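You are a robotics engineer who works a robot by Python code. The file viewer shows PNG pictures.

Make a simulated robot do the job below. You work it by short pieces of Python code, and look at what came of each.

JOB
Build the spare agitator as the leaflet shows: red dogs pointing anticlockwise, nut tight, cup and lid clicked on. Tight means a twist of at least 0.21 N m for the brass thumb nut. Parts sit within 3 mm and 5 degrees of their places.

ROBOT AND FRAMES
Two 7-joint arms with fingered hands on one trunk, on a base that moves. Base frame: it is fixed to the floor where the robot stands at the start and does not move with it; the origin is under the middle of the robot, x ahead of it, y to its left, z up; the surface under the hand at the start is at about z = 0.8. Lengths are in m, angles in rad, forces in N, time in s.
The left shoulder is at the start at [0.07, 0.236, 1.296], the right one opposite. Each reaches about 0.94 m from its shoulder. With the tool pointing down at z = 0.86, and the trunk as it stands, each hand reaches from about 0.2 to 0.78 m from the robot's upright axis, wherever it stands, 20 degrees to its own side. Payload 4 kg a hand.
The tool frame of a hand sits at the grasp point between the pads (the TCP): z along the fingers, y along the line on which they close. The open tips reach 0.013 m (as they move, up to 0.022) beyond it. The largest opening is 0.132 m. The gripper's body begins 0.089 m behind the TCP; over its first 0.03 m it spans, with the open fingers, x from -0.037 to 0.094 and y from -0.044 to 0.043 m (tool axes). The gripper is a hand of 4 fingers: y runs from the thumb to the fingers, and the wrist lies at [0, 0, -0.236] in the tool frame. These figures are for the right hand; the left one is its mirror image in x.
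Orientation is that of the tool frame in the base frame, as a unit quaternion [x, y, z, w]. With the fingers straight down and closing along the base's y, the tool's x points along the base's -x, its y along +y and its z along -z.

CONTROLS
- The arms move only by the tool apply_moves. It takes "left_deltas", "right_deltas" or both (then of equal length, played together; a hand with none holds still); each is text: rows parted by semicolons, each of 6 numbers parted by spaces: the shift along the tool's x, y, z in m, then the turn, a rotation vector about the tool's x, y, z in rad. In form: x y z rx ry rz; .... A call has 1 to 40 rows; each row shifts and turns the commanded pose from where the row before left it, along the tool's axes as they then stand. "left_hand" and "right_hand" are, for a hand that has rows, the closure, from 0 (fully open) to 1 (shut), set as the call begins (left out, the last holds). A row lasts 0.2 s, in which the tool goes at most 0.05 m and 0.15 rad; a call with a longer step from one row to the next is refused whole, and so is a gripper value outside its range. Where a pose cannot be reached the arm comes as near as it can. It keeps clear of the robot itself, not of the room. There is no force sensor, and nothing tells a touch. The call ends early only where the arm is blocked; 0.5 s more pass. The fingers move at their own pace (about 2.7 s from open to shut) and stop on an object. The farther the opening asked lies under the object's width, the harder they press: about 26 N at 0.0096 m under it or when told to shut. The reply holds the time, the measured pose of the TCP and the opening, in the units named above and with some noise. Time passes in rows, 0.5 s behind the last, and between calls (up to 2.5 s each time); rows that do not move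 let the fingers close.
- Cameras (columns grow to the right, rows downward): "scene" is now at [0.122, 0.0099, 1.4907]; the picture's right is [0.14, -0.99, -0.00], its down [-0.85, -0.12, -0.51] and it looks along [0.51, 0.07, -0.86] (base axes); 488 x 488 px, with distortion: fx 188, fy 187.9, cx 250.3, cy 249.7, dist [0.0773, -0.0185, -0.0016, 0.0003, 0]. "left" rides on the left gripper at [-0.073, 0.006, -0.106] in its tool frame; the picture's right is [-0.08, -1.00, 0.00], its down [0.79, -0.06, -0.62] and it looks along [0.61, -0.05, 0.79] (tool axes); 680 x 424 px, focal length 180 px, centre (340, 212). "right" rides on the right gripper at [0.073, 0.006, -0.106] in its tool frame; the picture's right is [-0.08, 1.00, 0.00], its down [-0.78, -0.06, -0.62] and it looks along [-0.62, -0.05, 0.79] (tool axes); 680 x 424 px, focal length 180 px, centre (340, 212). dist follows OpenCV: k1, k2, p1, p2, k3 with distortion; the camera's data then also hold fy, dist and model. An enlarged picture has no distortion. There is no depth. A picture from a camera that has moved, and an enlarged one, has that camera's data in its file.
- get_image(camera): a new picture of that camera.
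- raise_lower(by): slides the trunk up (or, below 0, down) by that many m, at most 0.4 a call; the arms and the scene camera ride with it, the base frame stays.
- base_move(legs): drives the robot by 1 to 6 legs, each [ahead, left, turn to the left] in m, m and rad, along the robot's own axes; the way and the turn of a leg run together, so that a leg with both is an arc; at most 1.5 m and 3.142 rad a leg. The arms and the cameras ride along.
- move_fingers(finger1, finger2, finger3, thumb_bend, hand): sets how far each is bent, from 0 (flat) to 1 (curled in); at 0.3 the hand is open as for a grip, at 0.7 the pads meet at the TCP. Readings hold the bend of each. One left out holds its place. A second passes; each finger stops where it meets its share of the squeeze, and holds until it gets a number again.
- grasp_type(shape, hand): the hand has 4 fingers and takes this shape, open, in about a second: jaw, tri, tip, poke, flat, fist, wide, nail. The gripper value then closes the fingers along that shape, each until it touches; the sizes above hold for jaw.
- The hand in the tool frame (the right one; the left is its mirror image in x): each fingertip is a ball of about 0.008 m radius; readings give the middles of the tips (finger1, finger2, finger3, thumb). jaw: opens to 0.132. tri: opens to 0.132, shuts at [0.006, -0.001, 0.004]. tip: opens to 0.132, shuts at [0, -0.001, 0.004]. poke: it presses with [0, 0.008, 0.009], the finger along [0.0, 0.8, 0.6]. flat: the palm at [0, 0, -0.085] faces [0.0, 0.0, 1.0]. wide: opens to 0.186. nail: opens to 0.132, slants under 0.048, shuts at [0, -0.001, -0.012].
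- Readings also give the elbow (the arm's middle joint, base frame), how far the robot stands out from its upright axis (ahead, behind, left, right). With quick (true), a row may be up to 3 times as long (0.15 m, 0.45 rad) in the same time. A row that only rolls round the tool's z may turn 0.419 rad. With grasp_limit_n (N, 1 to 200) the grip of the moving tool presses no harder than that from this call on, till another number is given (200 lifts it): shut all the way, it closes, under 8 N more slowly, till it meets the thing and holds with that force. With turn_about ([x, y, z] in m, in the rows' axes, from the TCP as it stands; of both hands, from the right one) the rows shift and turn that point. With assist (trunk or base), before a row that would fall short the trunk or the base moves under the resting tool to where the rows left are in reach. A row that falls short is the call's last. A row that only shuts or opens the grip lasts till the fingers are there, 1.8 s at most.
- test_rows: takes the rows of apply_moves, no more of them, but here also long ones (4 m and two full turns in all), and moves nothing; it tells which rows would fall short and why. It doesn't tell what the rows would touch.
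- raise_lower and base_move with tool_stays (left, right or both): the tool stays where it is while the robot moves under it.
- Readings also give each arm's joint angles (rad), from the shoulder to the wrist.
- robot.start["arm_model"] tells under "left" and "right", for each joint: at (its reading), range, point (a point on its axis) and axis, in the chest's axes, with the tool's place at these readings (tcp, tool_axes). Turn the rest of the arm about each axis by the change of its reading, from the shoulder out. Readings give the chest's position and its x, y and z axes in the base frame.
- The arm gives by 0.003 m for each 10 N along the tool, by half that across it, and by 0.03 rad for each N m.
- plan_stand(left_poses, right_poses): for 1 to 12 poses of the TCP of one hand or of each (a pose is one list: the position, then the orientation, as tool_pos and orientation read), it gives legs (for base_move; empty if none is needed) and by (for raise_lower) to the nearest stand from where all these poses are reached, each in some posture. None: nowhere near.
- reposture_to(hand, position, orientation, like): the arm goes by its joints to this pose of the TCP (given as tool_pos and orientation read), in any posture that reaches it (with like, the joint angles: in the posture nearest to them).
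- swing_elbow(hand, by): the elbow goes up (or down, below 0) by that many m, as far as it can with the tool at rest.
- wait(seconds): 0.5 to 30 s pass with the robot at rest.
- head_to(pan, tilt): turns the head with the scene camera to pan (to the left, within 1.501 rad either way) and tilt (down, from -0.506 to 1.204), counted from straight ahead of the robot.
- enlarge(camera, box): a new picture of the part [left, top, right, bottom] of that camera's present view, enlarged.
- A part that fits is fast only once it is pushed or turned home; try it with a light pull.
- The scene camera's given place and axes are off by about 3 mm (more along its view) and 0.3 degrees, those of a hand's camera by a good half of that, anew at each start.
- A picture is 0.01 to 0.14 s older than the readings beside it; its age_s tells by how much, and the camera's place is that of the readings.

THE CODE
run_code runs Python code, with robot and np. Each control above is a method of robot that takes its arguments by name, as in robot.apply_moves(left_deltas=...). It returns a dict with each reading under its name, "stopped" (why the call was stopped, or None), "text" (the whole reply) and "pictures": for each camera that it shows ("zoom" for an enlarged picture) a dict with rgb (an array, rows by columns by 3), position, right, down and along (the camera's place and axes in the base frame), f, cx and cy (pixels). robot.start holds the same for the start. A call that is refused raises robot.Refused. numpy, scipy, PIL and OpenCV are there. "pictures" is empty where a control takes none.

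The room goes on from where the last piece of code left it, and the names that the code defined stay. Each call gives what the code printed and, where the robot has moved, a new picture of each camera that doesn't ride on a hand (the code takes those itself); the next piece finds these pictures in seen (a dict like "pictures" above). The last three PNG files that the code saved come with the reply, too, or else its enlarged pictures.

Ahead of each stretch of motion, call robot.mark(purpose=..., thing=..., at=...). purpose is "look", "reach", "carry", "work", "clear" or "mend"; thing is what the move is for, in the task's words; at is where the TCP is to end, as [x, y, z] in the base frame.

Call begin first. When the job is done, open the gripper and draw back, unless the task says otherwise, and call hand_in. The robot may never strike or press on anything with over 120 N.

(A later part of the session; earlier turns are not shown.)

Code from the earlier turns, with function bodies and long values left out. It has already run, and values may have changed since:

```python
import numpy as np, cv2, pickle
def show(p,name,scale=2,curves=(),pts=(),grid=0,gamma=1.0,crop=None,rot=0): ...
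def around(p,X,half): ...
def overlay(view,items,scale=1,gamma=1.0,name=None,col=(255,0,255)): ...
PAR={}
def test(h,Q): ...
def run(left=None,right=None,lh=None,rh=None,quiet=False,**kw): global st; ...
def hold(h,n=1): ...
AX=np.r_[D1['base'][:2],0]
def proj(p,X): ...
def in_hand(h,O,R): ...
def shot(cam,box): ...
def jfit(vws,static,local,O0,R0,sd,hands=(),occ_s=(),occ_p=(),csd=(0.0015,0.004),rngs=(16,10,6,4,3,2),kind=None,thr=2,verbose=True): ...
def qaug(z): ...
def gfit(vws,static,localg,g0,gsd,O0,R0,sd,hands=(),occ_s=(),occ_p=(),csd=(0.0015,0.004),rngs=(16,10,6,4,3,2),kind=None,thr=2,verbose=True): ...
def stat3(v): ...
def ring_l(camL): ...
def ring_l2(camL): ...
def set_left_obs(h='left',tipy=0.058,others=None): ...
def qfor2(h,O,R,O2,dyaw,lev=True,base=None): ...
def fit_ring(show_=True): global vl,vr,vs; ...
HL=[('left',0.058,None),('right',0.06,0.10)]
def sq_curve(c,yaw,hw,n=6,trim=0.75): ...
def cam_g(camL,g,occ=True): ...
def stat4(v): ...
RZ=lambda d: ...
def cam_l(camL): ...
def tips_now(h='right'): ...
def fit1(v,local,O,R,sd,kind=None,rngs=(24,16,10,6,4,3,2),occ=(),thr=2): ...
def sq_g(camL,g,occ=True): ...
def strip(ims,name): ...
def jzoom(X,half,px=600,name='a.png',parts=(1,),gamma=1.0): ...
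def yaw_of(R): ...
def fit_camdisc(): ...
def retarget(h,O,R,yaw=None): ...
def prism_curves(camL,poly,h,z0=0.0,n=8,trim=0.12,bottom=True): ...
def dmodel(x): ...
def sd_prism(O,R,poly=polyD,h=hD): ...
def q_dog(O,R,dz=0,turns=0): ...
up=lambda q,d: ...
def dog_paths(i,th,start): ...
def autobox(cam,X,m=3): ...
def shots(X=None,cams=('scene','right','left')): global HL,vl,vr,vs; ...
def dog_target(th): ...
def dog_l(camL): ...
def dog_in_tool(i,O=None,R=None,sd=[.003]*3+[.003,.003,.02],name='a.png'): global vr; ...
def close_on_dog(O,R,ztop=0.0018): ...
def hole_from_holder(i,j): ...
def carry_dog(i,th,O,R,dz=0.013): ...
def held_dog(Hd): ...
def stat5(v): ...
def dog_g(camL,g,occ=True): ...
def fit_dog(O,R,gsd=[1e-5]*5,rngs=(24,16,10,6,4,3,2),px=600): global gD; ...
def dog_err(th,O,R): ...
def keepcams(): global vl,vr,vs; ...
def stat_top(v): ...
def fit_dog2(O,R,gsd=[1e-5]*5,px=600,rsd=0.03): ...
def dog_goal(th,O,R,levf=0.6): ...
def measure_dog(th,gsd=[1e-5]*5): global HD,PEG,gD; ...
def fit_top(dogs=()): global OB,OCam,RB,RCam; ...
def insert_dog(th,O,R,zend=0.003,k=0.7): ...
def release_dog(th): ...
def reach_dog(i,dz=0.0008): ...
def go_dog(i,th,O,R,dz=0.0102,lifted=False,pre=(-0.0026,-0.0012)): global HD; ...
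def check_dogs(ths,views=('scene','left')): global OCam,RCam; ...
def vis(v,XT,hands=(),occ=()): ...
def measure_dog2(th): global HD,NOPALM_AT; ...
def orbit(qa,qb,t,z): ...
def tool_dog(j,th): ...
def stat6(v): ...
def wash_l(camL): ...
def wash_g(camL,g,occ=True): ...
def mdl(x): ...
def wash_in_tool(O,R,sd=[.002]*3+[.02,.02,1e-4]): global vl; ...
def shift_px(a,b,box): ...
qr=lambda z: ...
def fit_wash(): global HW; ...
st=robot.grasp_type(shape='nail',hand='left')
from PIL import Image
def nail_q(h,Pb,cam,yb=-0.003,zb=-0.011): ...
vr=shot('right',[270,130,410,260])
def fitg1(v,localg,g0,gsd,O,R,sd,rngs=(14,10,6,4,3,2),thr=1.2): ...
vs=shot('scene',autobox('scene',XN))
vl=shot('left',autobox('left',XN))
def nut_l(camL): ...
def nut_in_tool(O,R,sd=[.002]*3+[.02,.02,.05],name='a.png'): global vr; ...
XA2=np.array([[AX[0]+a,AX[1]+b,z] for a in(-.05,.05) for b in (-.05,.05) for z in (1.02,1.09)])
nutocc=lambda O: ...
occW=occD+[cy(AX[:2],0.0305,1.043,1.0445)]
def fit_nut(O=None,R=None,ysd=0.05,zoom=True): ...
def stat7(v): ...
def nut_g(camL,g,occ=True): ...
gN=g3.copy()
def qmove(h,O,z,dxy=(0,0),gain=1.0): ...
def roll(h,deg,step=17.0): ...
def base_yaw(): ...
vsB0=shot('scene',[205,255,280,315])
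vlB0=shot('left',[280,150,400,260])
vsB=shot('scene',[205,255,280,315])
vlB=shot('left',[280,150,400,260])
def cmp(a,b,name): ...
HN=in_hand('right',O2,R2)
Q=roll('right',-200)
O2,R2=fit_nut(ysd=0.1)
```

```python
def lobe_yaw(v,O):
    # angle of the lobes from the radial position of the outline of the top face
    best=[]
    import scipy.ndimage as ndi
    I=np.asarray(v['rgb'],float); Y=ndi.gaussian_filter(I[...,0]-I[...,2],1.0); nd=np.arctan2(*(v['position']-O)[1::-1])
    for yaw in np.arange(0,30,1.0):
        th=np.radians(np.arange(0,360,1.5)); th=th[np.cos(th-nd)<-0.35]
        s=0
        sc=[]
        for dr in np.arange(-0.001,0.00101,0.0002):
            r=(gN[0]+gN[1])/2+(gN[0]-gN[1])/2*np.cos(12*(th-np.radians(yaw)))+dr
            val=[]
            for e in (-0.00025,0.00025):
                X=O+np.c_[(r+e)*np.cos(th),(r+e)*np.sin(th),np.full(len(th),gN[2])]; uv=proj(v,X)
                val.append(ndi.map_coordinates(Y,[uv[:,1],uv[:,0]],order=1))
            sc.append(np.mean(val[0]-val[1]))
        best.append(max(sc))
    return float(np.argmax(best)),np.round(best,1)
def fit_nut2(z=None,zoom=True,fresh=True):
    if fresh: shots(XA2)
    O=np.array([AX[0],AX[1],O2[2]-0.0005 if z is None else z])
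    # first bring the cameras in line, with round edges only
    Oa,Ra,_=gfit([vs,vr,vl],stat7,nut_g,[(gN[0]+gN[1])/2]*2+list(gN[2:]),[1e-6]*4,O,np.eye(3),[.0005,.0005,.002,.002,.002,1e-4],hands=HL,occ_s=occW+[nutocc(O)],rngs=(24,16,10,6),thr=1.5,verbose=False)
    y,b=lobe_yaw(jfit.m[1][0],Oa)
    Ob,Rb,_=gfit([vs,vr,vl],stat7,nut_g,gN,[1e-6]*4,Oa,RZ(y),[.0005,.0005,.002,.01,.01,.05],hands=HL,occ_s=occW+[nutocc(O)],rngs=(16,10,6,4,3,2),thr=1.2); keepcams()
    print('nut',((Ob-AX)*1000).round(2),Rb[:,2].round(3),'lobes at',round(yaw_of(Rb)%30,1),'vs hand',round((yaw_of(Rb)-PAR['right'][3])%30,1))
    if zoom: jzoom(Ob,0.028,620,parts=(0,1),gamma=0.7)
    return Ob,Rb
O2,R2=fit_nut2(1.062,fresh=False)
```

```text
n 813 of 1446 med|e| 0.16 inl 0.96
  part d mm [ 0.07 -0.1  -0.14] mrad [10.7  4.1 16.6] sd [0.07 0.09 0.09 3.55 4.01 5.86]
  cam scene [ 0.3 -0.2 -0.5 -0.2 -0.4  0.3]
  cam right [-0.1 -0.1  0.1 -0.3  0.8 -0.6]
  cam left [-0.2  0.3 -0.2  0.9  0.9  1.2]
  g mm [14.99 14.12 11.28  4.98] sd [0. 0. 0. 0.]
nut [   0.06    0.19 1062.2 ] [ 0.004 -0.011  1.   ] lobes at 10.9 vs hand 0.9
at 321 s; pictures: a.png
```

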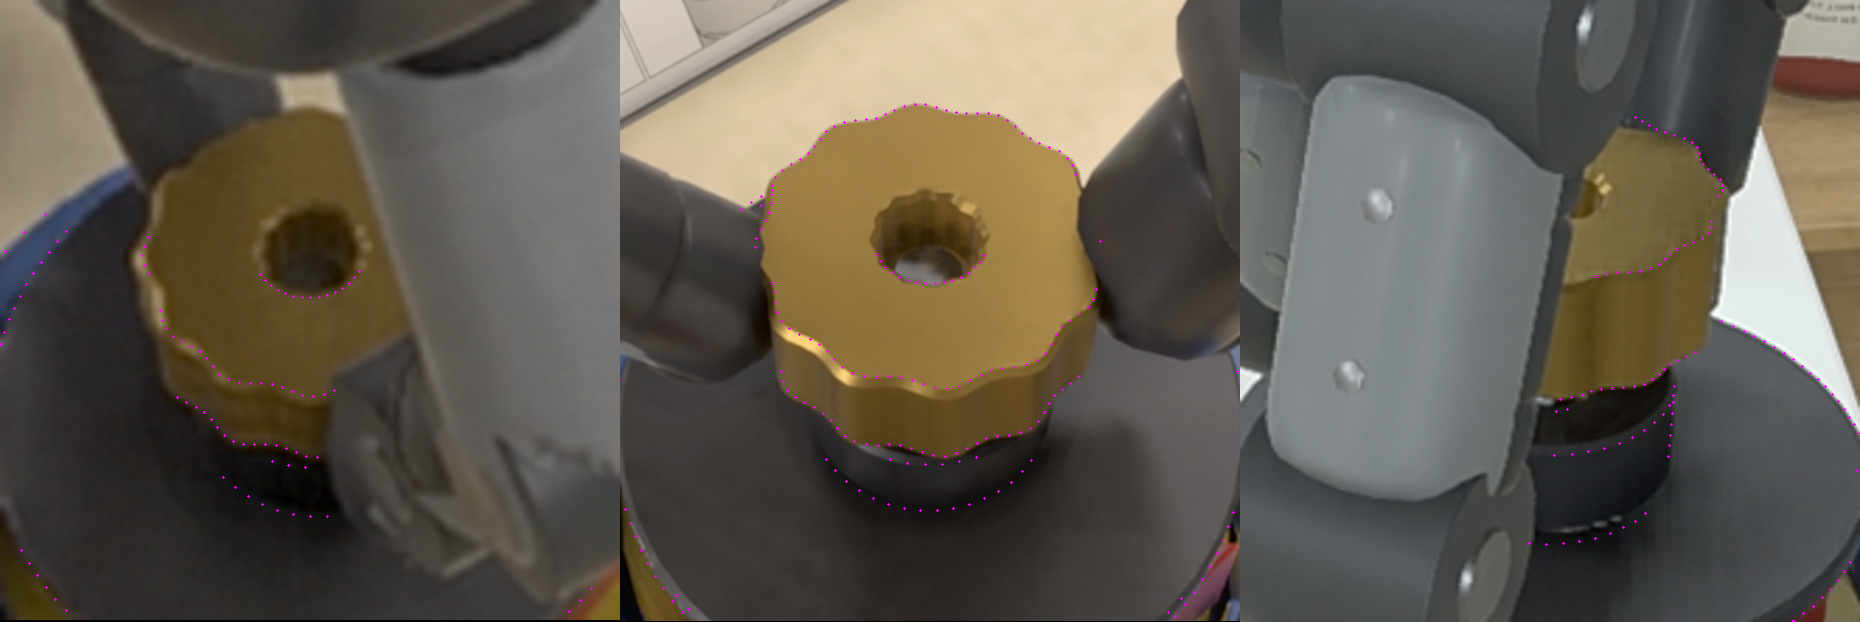

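```python
def rollz(h,deg,dz=0.0,step=22.0,dxy=(0,0)):
    """pure rolls; the first and last rows are short and carry the shift"""
    q0=PAR[h].copy(); s=np.sign(deg); m=abs(deg)-16; n=int(np.ceil(m/step))
    ang=np.cumsum(np.r_[8,np.full(n,m/n),8])*s; f=np.r_[np.full(n+1,0.5),1.0]
    return [q0+np.r_[dxy[0]*k,dxy[1]*k,dz*k,a,0,0,0,0] for a,k in zip(ang,f)]
run(right=hold('right',1),rh=0.70)
print(st['right_fingertips'])
Q=rollz('right',320,0.0008); print(test('right',Q))
run(right=Q)
O2,R2=fit_nut2(1.062); print(in_hand('right',O2,R2)[0])
_=nut_in_tool(O2,R2,name='b.png')
```

```text
right t 322.2 pos [0.4787 0.0827 1.0696] err mm [-3.  -0.6  1.1] mrad [-1.8  1.9  1.5] grip 0.0405 q [ 1.89 -0.03 -1.82  1.81 -1.25  0.25  2.72] chest z 1.3596
[[0.0227, 0.1009, -0.011], [0.0003, 0.0274, 0.0051], [-0.0221, 0.1007, -0.0112], [0.0002, -0.0296, 0.0021]]
every row is in reach
right fingertips at the last pose, as now bent (base frame): [[0.581, 0.106, 1.082], [0.508, 0.083, 1.066], [0.58, 0.06, 1.082], [0.451, 0.083, 1.068]]
right t 325.9 pos [0.4793 0.0828 1.0713] err mm [-2.4 -0.5  2. ] mrad [-0.6  4.3  6.6] grip 0.0413 q [ 2.28 -0.2  -2.2   1.88 -0.64  0.46 -2.65] chest z 1.3612
  n 936 of 1581 med|e| 0.18 inl 0.97
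  part d mm [0.02 0.4  0.26] mrad [ 4.1 -1.1  4.2] sd [0.05 0.09 0.09 2.58 3.29 5.27]
  cam scene [ 0.7 -0.4 -0.9 -0.5 -0.2  0.6]
  cam right [-1.3 -0.9 -0.9 -1.8 -1.5 -1.5]
  cam left [-0.3 -0.6  0.   5.1  2.3  2.6]
  g mm [14.99 14.12 11.28  4.98] sd [0. 0. 0. 0.]
nut [   0.26    0.18 1062.3 ] [-0.001 -0.004  1.   ] lobes at 10.2 vs hand 10.2
[-0.0003 -0.0005  0.0099]
  n 97 of 140 med|e| 0.13 inl 1.00
  d mm [ 1.49 -0.71  0.24] mrad [11.9 -0.1 -0.9]
nut in tool [-1.04  0.95  9.66] up [-0.016 -0.001 -1.   ] yaw 10.2 world [0.4818 0.0819 1.0625]
at 326 s; pictures: scene, a.png, b.png
```

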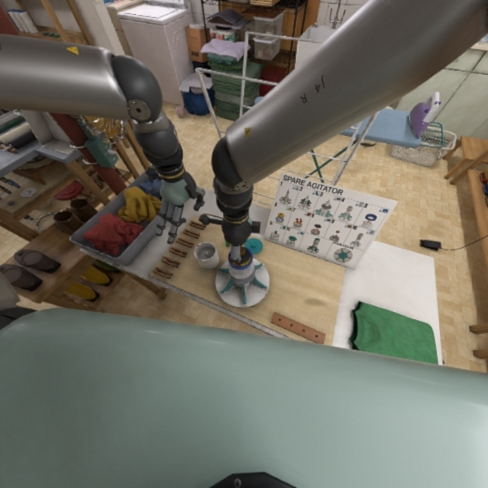

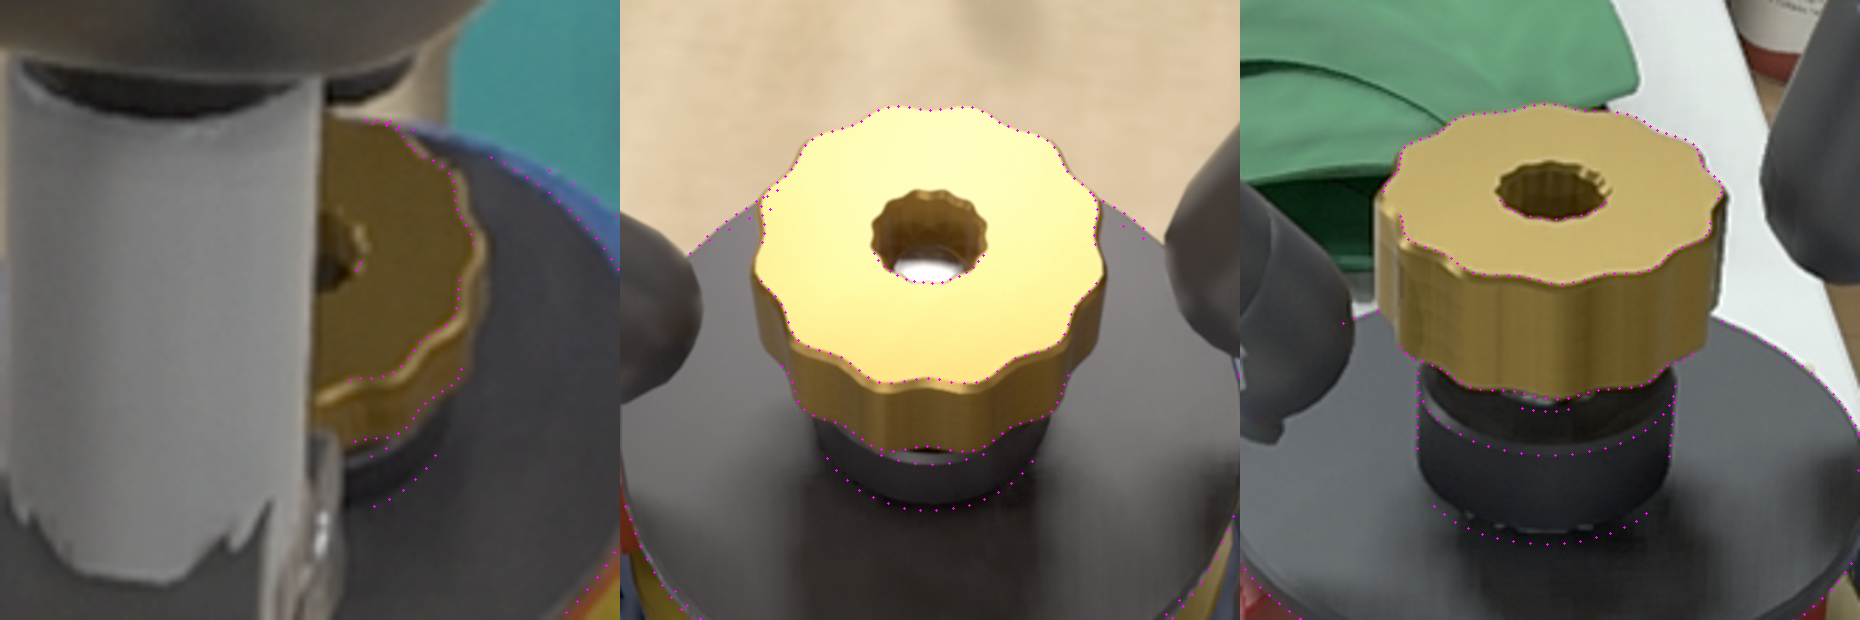

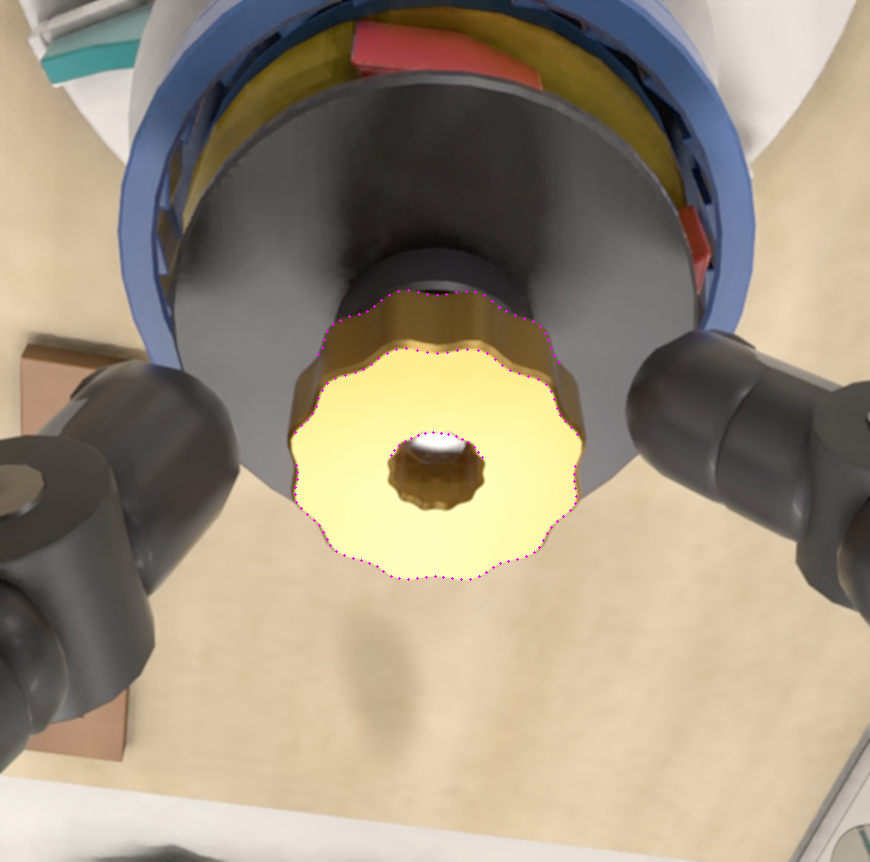

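```python
run(right=hold('right',1),rh=1.0,grasp_limit_n=12)
print(st['right_fingertips'])
Q=rollz('right',-315,-0.0014,step=20); run(right=Q)
print(st['right_fingertips'])
O2,R2=fit_nut2(1.061); print(in_hand('right',O2,R2)[0])
```

```text
right t 327.3 pos [0.4797 0.0836 1.0702] err mm [-2.   0.3  0.9] mrad [-0.6  4.3  2.3] grip 0.0257 q [ 2.28 -0.2  -2.2   1.88 -0.64  0.46 -2.65] chest z 1.3611
[[0.0227, 0.0965, -0.0074], [0.0006, 0.019, 0.0052], [-0.0224, 0.0953, -0.0061], [0.0006, -0.0224, 0.0026]]
right t 331.2 pos [0.4791 0.0847 1.0692] err mm [-2.6  1.4  1.3] mrad [-0.7 -0.8  0.2] grip 0.0245 q [ 1.88 -0.04 -1.8   1.8  -1.27  0.24  2.62] chest z 1.3594
[[0.0235, 0.0785, 0.0043], [-0.0008, 0.018, 0.0049], [-0.0231, 0.0786, 0.0033], [0.0006, -0.0224, 0.0026]]
  n 783 of 1418 med|e| 0.18 inl 0.96
  part d mm [-0.07 -0.13  0.04] mrad [10.6 13.1  1.9] sd [0.08 0.1  0.15 4.56 4.09 6.05]
  cam scene [ 0.4 -0.8 -1.  -0.1  0.1 -0.8]
  cam right [-0.1 -0.8 -0.7 -3.8  0.3  1. ]
  cam left [-0.  -0.5  0.   4.8  3.2  2.3]
  g mm [14.99 14.12 11.28  4.98] sd [0. 0. 0. 0.]
nut [  -0.26    0.48 1061.81] [ 0.013 -0.011  1.   ] lobes at 0.1 vs hand 15.1
[ 0.0007 -0.0008  0.009 ]
at 331 s; pictures: scene, a.png
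```

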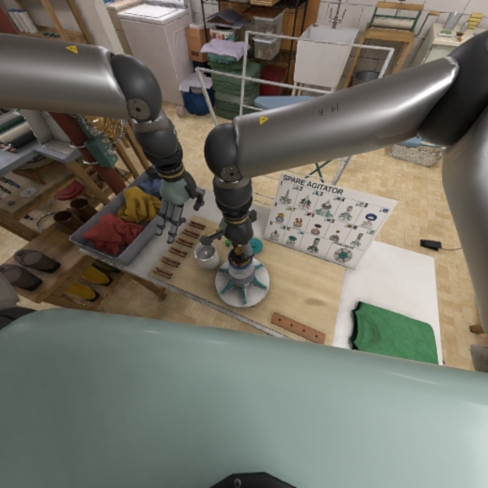

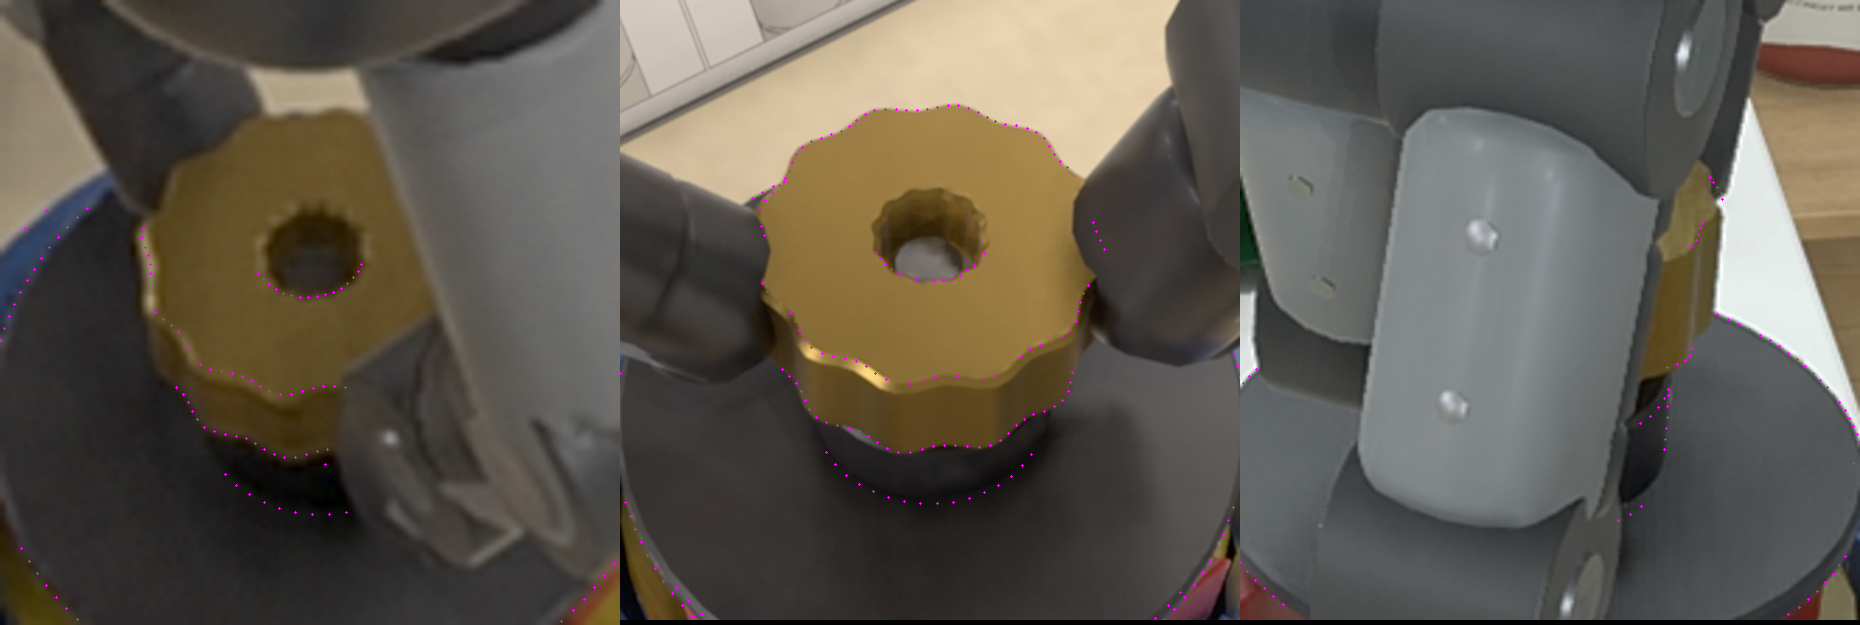

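```python
run(right=hold('right',1),rh=0.70)
Q=rollz('right',305,0.0002,step=20); run(right=Q)
O2,R2=fit_nut2(1.061); print(in_hand('right',O2,R2)[0])
_=nut_in_tool(O2,R2,name='b.png')
```

```text
right t 332.9 pos [0.4791 0.0844 1.0693] err mm [-2.6  1.1  1.4] mrad [-5.2 -1.1  4.6] grip 0.0402 q [ 1.88 -0.03 -1.8   1.8  -1.27  0.24  2.62] chest z 1.3589
right t 336.8 pos [0.4787 0.0831 1.0683] err mm [-3.  -0.2  0.2] mrad [-3.3  4.7  5.5] grip 0.0402 q [ 2.28 -0.2  -2.2   1.88 -0.65  0.46 -2.47] chest z 1.3598
  n 920 of 1607 med|e| 0.17 inl 0.98
  part d mm [0.23 0.25 0.2 ] mrad [ 3.4 -2.7  1.4] sd [0.05 0.08 0.08 2.59 3.22 5.01]
  cam scene [ 0.7 -0.2 -0.1  0.1 -0.4 -0.2]
  cam right [-2.2 -0.2 -0.6 -1.7  1.8  1.6]
  cam left [-0.2 -0.7 -0.2  5.   2.2  2.1]
  g mm [14.99 14.12 11.28  4.98] sd [0. 0. 0. 0.]
nut [   0.28    0.06 1061.18] [-0.003 -0.003  1.   ] lobes at 0.1 vs hand 10.1
[-0.0005 -0.0004  0.0098]
  n 100 of 140 med|e| 0.15 inl 1.00
  d mm [ 1.93 -0.25  0.21] mrad [15.  -1.3 -1.2]
nut in tool [-0.44  1.51  9.61] up [-0.019 -0.001 -1.   ] yaw 0.0 world [0.4822 0.0822 1.0614]
at 337 s; pictures: scene, a.png, b.png
```

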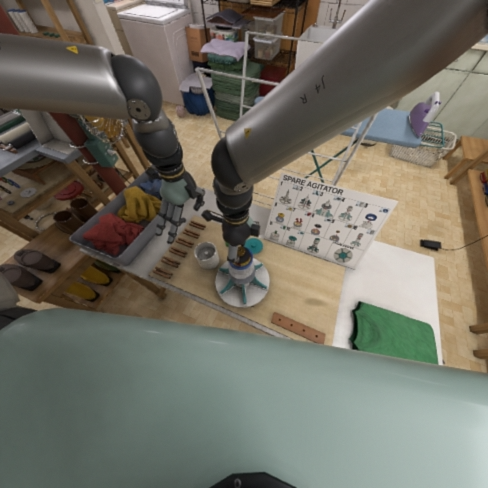

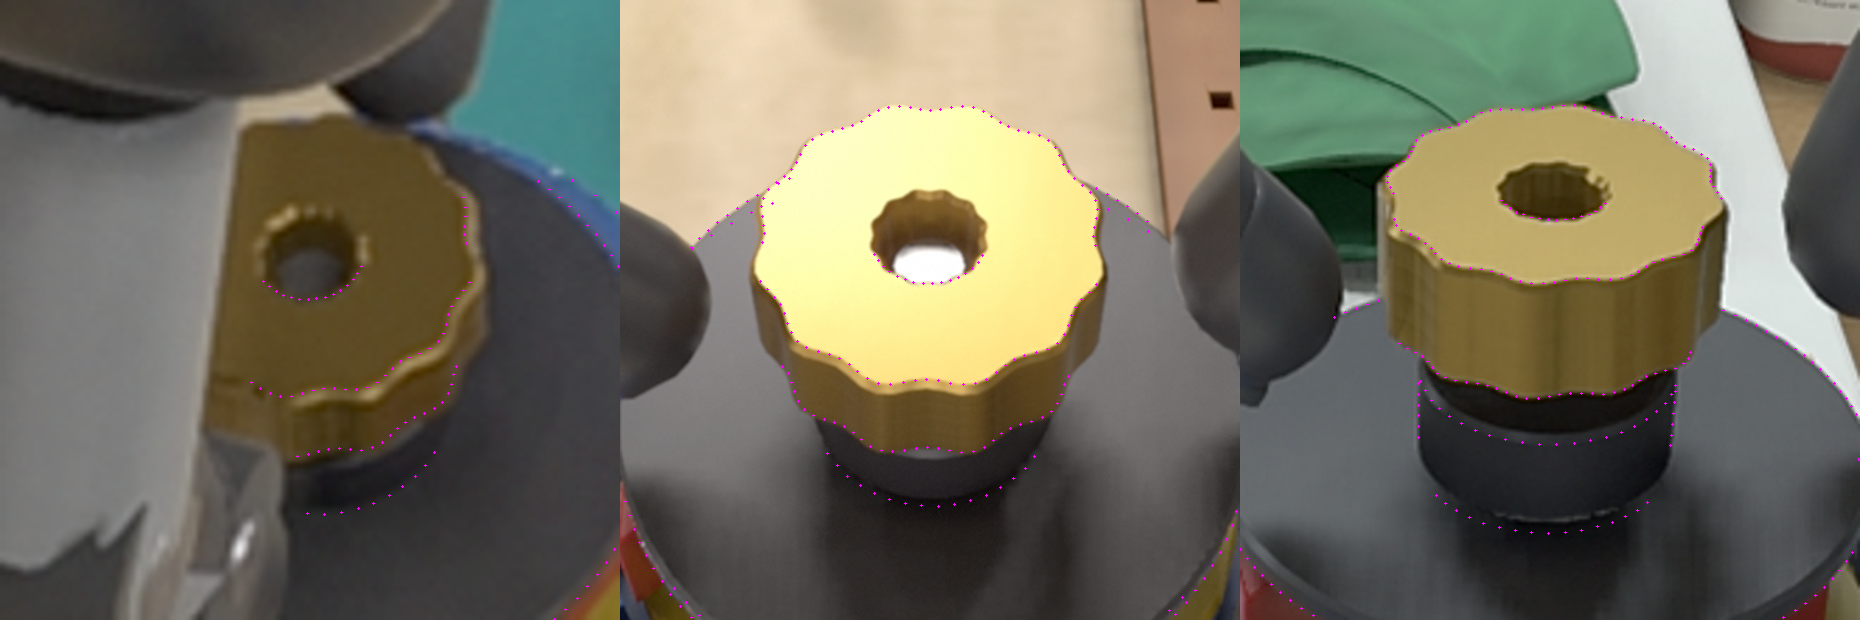

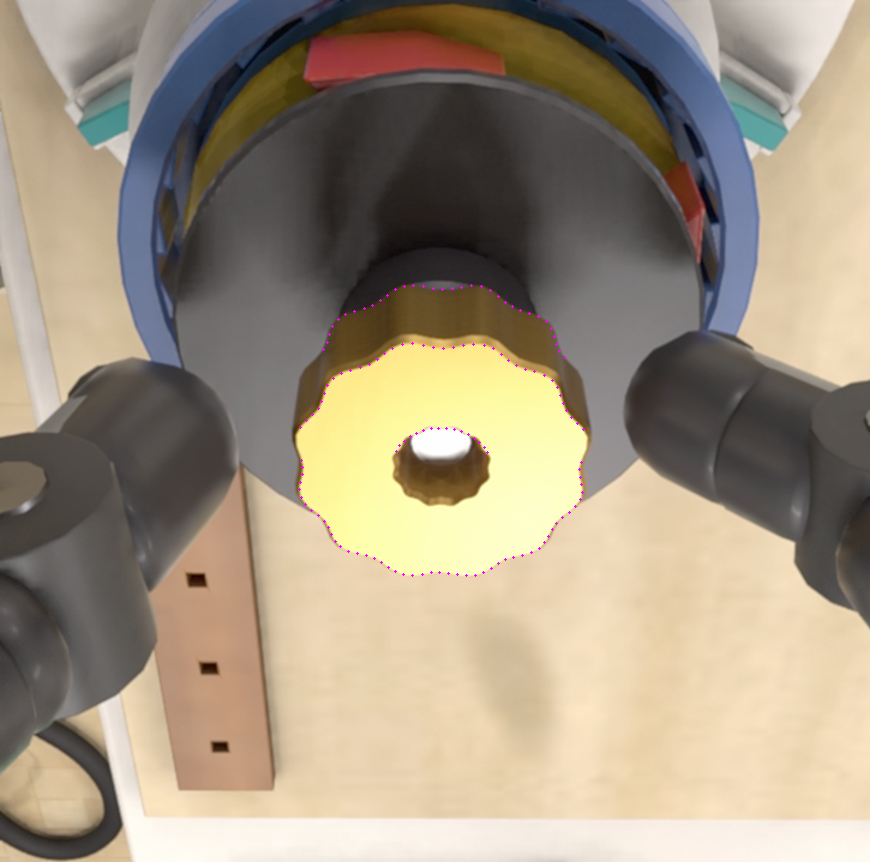

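```python
run(right=hold('right',1),rh=1.0,grasp_limit_n=12)
run(right=rollz('right',-318,-0.0012,step=20,dxy=(0.0004,-0.0003)))
print(st['right_fingertips'])
run(right=hold('right',1),rh=0.70)
run(right=rollz('right',298,0.0003,step=20))
O2,R2=fit_nut2(1.060); print(in_hand('right',O2,R2)[0],PAR['right'][3])
_=nut_in_tool(O2,R2,name='b.png')
```

```text
right t 338.3 pos [0.4793 0.0837 1.0701] err mm [-2.4  0.4  2. ] mrad [-3.5  1.8  2.7] grip 0.0245 q [ 2.28 -0.2  -2.2   1.88 -0.65  0.46 -2.47] chest z 1.3598
right t 342.3 pos [0.4815 0.0826 1.068 ] err mm [-0.6 -0.4  1.1] mrad [-3.7  3.1 -0.3] grip 0.0247 q [ 1.88 -0.03 -1.8   1.8  -1.27  0.24  2.85] chest z 1.3595
[[0.0233, 0.0781, 0.0041], [0.0002, 0.0192, 0.0049], [-0.0233, 0.078, 0.0029], [0.0006, -0.0207, 0.0032]]
right t 344.0 pos [0.4819 0.0825 1.0682] err mm [-0.2 -0.5  1.3] mrad [-5.4  4.   2.5] grip 0.0397 q [ 1.88 -0.03 -1.8   1.8  -1.27  0.24  2.85] chest z 1.3595
right t 347.8 pos [0.4789 0.082  1.0699] err mm [-3.2 -1.   2.7] mrad [-4.6  4.3  2.4] grip 0.0399 q [ 2.26 -0.19 -2.19  1.87 -0.67  0.45 -2.13] chest z 1.3599
  n 855 of 1660 med|e| 0.17 inl 0.97
  part d mm [0.12 0.09 0.06] mrad [ 0.5 -2.9 -6.6] sd [0.06 0.09 0.08 2.72 3.3  5.53]
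  cam scene [ 0.3 -0.4 -0.4 -0.8  0.3  1.7]
  cam right [-2.2  0.6 -0.2 -1.9 -0.2  6.9]
  cam left [-0.5 -1.   0.5  3.3  1.9  2.5]
  g mm [14.99 14.12 11.28  4.98] sd [0. 0. 0. 0.]
nut [   0.05   -0.36 1059.71] [-0.003 -0.     1.   ] lobes at 12.6 vs hand 12.6
[-0.0011 -0.0007  0.0104] 420.0
  n 96 of 139 med|e| 0.16 inl 1.00
  d mm [2.62 0.2  0.46] mrad [22.  -6.6  5.5]
nut in tool [0.42 1.46 9.93] up [-0.024  0.003 -1.   ] yaw 12.9 world [0.4827 0.0822 1.0602]
at 348 s; pictures: scene, a.png, b.png
```

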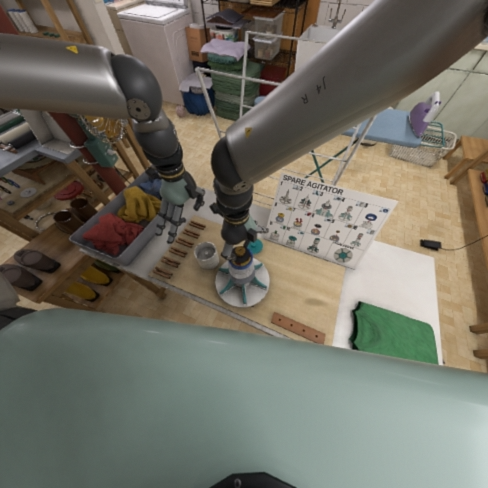

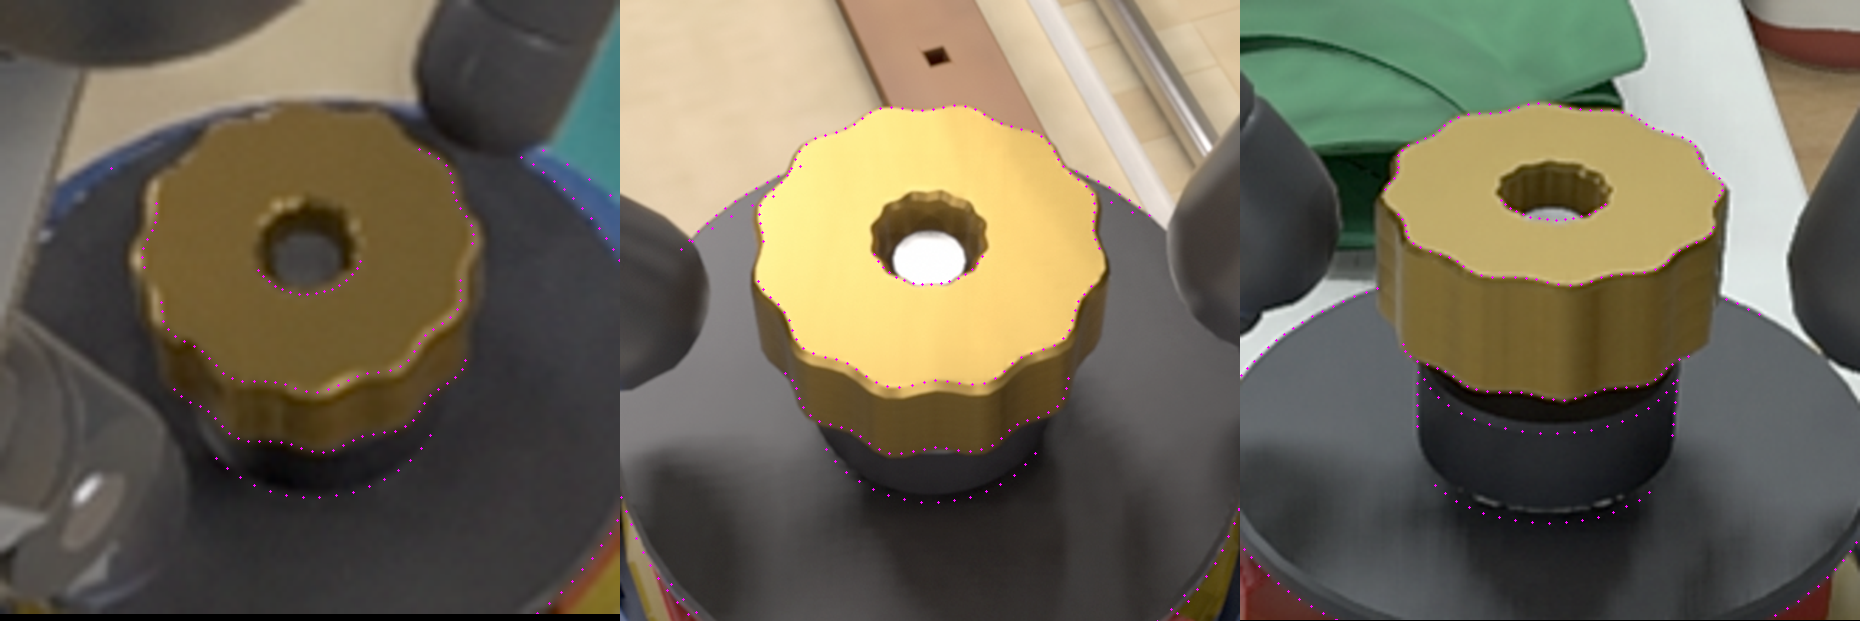

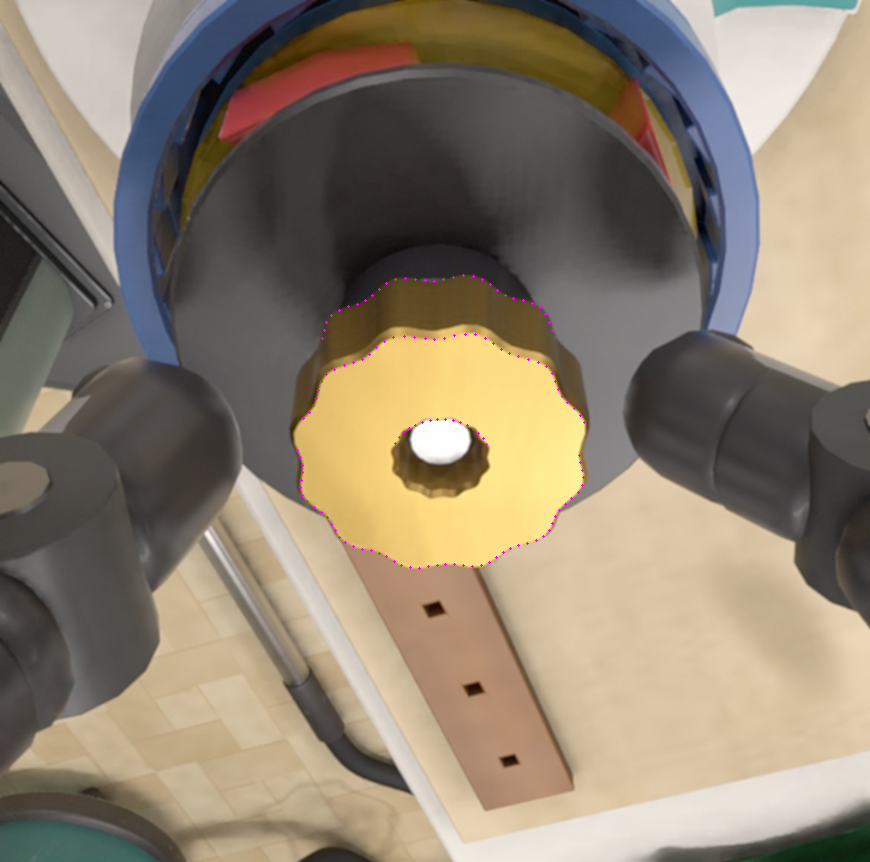

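```python
def lobes_now(z):
    v=shot('right',[290,150,390,250]); O=np.array([AX[0]+0.0005,AX[1],z])
    g=np.array([(gN[0]+gN[1])/2]*2+list(gN[2:]))
    import io,contextlib
    with contextlib.redirect_stdout(io.StringIO()):
        Oa,Ra=fit1(v,lambda c:nut_g(c,g)[0],O,np.eye(3),[.003,.003,.001,.002,.002,1e-4],thr=1.2,rngs=(30,20,14,10,6))
        y,b=lobe_yaw(v,Oa)
        Ob,Rb=fit1(v,nut_l,Oa,RZ(y),[.001,.001,.001,.01,.01,.05],thr=1.2,rngs=(6,4,3,2))
    rel=(yaw_of(Rb)-PAR['right'][3])%30
    print('  cam',PAR['right'][3],'lobes vs hand',round(rel,1),'in tool',(in_hand('right',Ob,Rb)[0]*1000).round(1))
    lobes_now.im=overlay(v,[fit1.m],scale=0.8,gamma=0.7); return rel
run(right=hold('right',1),rh=1.0,grasp_limit_n=12)
rel=lobes_now(1.0597); ims=[lobes_now.im]
for i in range(3):
    run(right=rollz('right',-100,-0.0004,step=17))
    r2=lobes_now(1.0593-0.0004*i); ims.append(lobes_now.im); d=(r2-rel+15)%30-15; rel=r2
    print('  slip',round(d,1),st['right_fingertips'][1],st['right_fingertips'][3])
    if abs(d-1)>5: break
strip(ims,'a.png')
```

```text
right t 349.3 pos [0.4794 0.0829 1.0687] err mm [-2.7 -0.1  1.5] mrad [-4.6  4.3 -2. ] grip 0.0259 q [ 2.26 -0.19 -2.19  1.87 -0.67  0.45 -2.13] chest z 1.3599
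  cam 420.0 lobes vs hand 11.9 in tool [-0.6  1.  10. ]
right t 351.1 pos [0.4799 0.082  1.0677] err mm [-2.2 -1.   0.9] mrad [-4.1  6.8 -0.9] grip 0.0259 q [ 2.05 -0.08 -1.98  1.84 -1.02  0.35 -0.52] chest z 1.3615
  cam 320.0 lobes vs hand 11.1 in tool [-0.1  1.1  9.9]
  slip -0.7 [-0.0002, 0.0199, 0.0058] [-0.0001, -0.0209, 0.0034]
right t 353.0 pos [0.4783 0.0808 1.0672] err mm [-3.8 -2.2  0.8] mrad [ 0.7  9.2 -7.8] grip 0.0257 q [ 1.91 -0.04 -1.85  1.81 -1.21  0.27  1.16] chest z 1.3606
  cam 220.0 lobes vs hand 9.6 in tool [0.3 1.  9.4]
  slip -1.5 [-0.0002, 0.0199, 0.0058] [0.0005, -0.0221, 0.0028]
right t 354.8 pos [0.479  0.0827 1.0668] err mm [-3.1 -0.3  0.8] mrad [-1.9  2.1 -6.5] grip 0.0258 q [ 1.87 -0.03 -1.81  1.8  -1.27  0.24  2.89] chest z 1.3601
  cam 120.0 lobes vs hand 9.5 in tool [-0.2  0.6  9.6]
  slip -0.2 [-0.0002, 0.0199, 0.0058] [0.0005, -0.0221, 0.0028]
at 355 s; pictures: scene
```

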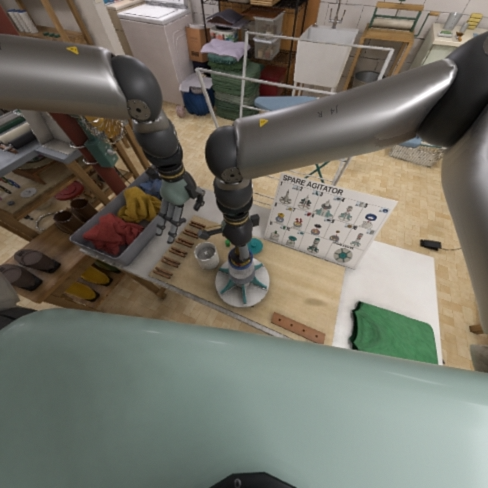

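```python
run(right=hold('right',1),rh=0.70)
run(right=rollz('right',300,0.0002,step=20))
O2,R2=fit_nut2(1.0587); print(in_hand('right',O2,R2)[0],PAR['right'][3])
c=around(vl,np.r_[AX[:2],1.058],0.022); show(c,'d.png',3,gamma=0.55,rot=180)
```

```text
right t 356.3 pos [0.4796 0.0817 1.0672] err mm [-2.5 -1.3  1.2] mrad [-5.4  4.2 -2.1] grip 0.0397 q [ 1.87 -0.04 -1.81  1.8  -1.27  0.24  2.89] chest z 1.36
right t 360.2 pos [0.4791 0.0816 1.0672] err mm [-3.  -1.4  1. ] mrad [-2.9  5.3 -2. ] grip 0.0397 q [ 2.23 -0.17 -2.16  1.87 -0.72  0.44 -2.15] chest z 1.3601
  n 870 of 1643 med|e| 0.18 inl 0.97
  part d mm [0.14 0.15 0.09] mrad [ 1.8 -2.1 -1.1] sd [0.06 0.09 0.09 2.81 3.32 5.67]
  cam scene [ 0.4 -0.3 -0.1 -0.2  0.2  0.3]
  cam right [-1.7  0.1  0.2 -3.7 -1.1  3.5]
  cam left [-0.  -1.1  0.6  3.2  1.9  1.7]
  g mm [14.99 14.12 11.28  4.98] sd [0. 0. 0. 0.]
nut [   0.04   -0.23 1058.74] [-0.002 -0.002  1.   ] lobes at 8.9 vs hand 8.9
[-0.001  -0.0008  0.0104] 420.0
at 360 s; pictures: scene, a.png, d.png
```

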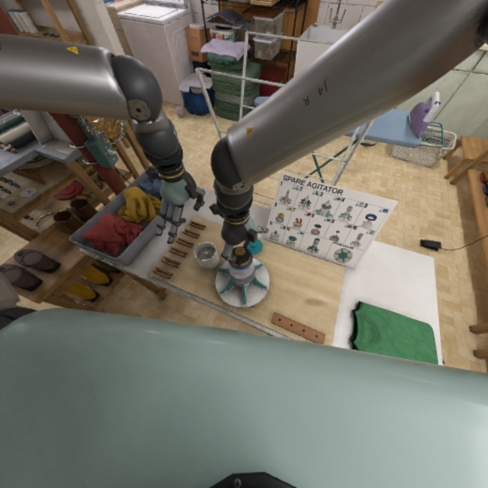

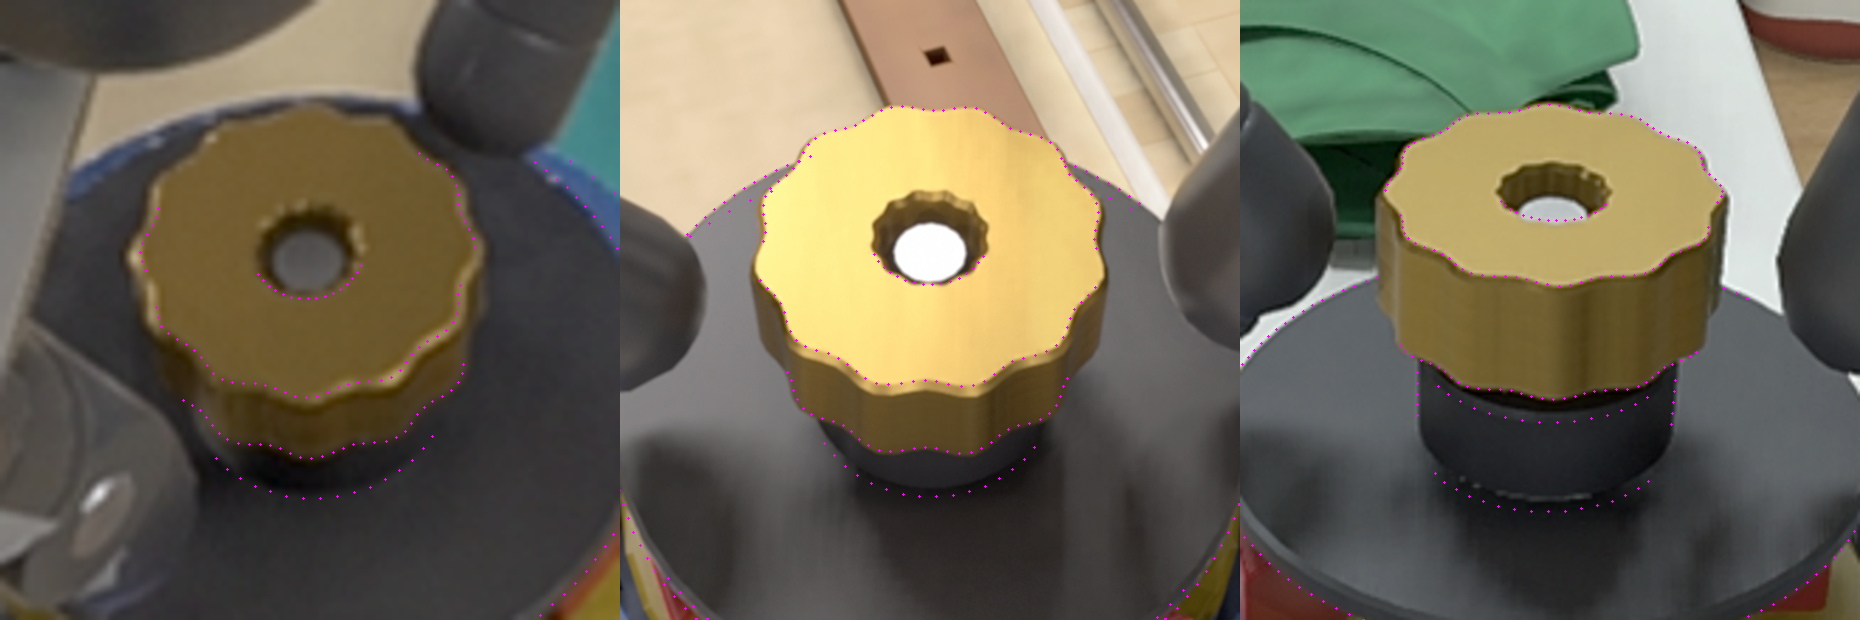

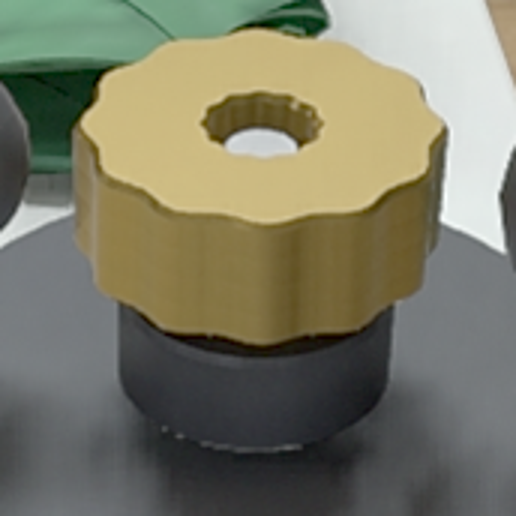

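```python
vsB0=shot('scene',[205,255,280,315]); vlB0=shot('left',[280,150,400,260])
run(right=hold('right',1),rh=1.0,grasp_limit_n=12)
rel=lobes_now(1.0587); ims=[lobes_now.im]
for i in range(6):
    run(right=rollz('right',-50,-0.0002,step=17))
    r2=lobes_now(1.0585-0.0002*i); ims.append(lobes_now.im); d=(r2-rel+15)%30-15; rel=r2
    print('  slip',round(d,1),st['right_fingertips'][1],st['right_fingertips'][3])
    if abs(d)>3: break
strip(ims[-3:],'e.png')
```

```text
right t 361.7 pos [0.4793 0.0816 1.0669] err mm [-2.8 -1.4  0.7] mrad [-2.9  5.3 -6.5] grip 0.0252 q [ 2.23 -0.17 -2.16  1.87 -0.72  0.44 -2.15] chest z 1.3601
  cam 420.0 lobes vs hand 10.7 in tool [0.1 0.9 9.6]
right t 362.9 pos [0.4797 0.0815 1.0667] err mm [-2.4 -1.5  0.7] mrad [-2.8 -1.5 -5.3] grip 0.025 q [ 2.12 -0.11 -2.05  1.85 -0.91  0.38 -1.35] chest z 1.3601
  cam 370.0 lobes vs hand 12.6 in tool [0.3 1.4 9.2]
  slip 1.9 [-0.0005, 0.0196, 0.0057] [0.0003, -0.0212, 0.0032]
right t 364.0 pos [0.4808 0.0828 1.0671] err mm [-1.3 -0.2  1.3] mrad [-5.  -1.4 -3.5] grip 0.0248 q [ 2.03 -0.08 -1.96  1.83 -1.06  0.33 -0.53] chest z 1.3599
  cam 320.0 lobes vs hand 13.3 in tool [0.6 1.3 9.3]
  slip 0.7 [-0.0005, 0.0196, 0.0057] [-0.0004, -0.0198, 0.0027]
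right t 365.2 pos [0.4808 0.0823 1.0669] err mm [-1.3 -0.7  1.3] mrad [-3.4  4.3 -0.5] grip 0.0244 q [ 1.94 -0.04 -1.87  1.81 -1.18  0.28  0.29] chest z 1.3596
  cam 270.0 lobes vs hand 13.7 in tool [0.6 1.2 9.3]
  slip 0.3 [-0.0005, 0.0196, 0.0057] [-0.0004, -0.0198, 0.0027]
right t 366.4 pos [0.4788 0.0818 1.0666] err mm [-3.3 -1.2  1.2] mrad [-3.6  3.4 -1.4] grip 0.0241 q [ 1.89 -0.04 -1.82  1.8  -1.25  0.25  1.14] chest z 1.3598
  cam 220.0 lobes vs hand 14.4 in tool [0.7 1.2 9.6]
  slip 0.7 [-0.0005, 0.0196, 0.0057] [-0.0004, -0.0198, 0.0027]
right t 367.6 pos [0.4787 0.0823 1.0662] err mm [-3.4 -0.7  1. ] mrad [-5.7 -2.6 -0.6] grip 0.0235 q [ 1.9  -0.04 -1.84  1.8  -1.23  0.25  2.03] chest z 1.3602
  cam 170.0 lobes vs hand 17.6 in tool [0.6 0.6 9.8]
  slip 3.2 [0.0005, 0.0188, 0.0047] [0.0003, -0.0204, 0.0042]
at 368 s; pictures: scene, e.png
```

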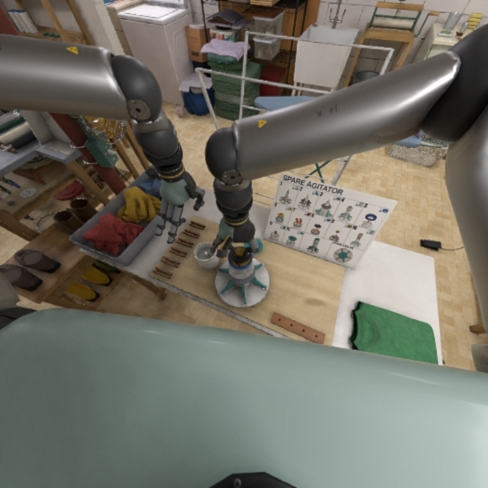

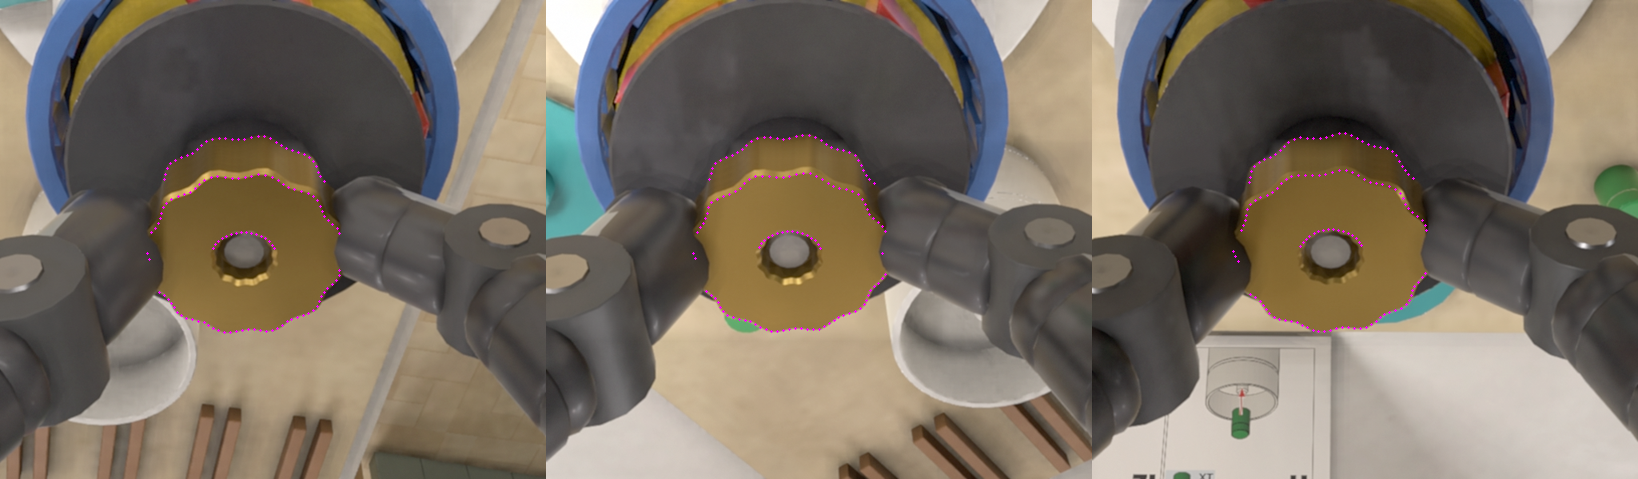

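```python
def small(h,deg,dz=0):
    q0=PAR[h].copy(); n=int(np.ceil(abs(deg)/7.5)); return [q0+np.r_[0,0,dz*(k+1)/n,deg*(k+1)/n,0,0,0,0] for k in range(n)]
run(right=small('right',-20))
r2=lobes_now(1.0577); d=(r2-rel+5)%30-5; rel=r2; print('slip',round(d,1),st['right_fingertips'][1],st['right_fingertips'][3]); lobes_now.im.save('f.png')
```

```text
right t 368.6 pos [0.479  0.0821 1.0662] err mm [-3.1 -0.9  1. ] mrad [-5.5  2.5  2.4] grip 0.0239 q [ 1.91 -0.04 -1.84  1.8  -1.22  0.26  2.37] chest z 1.3597
  cam 150.0 lobes vs hand 22.5 in tool [1.2 0.6 9.5]
slip 4.9 [-0.0005, 0.0185, 0.0046] [0.0001, -0.0209, 0.0036]
at 369 s; pictures: scene, f.png
```

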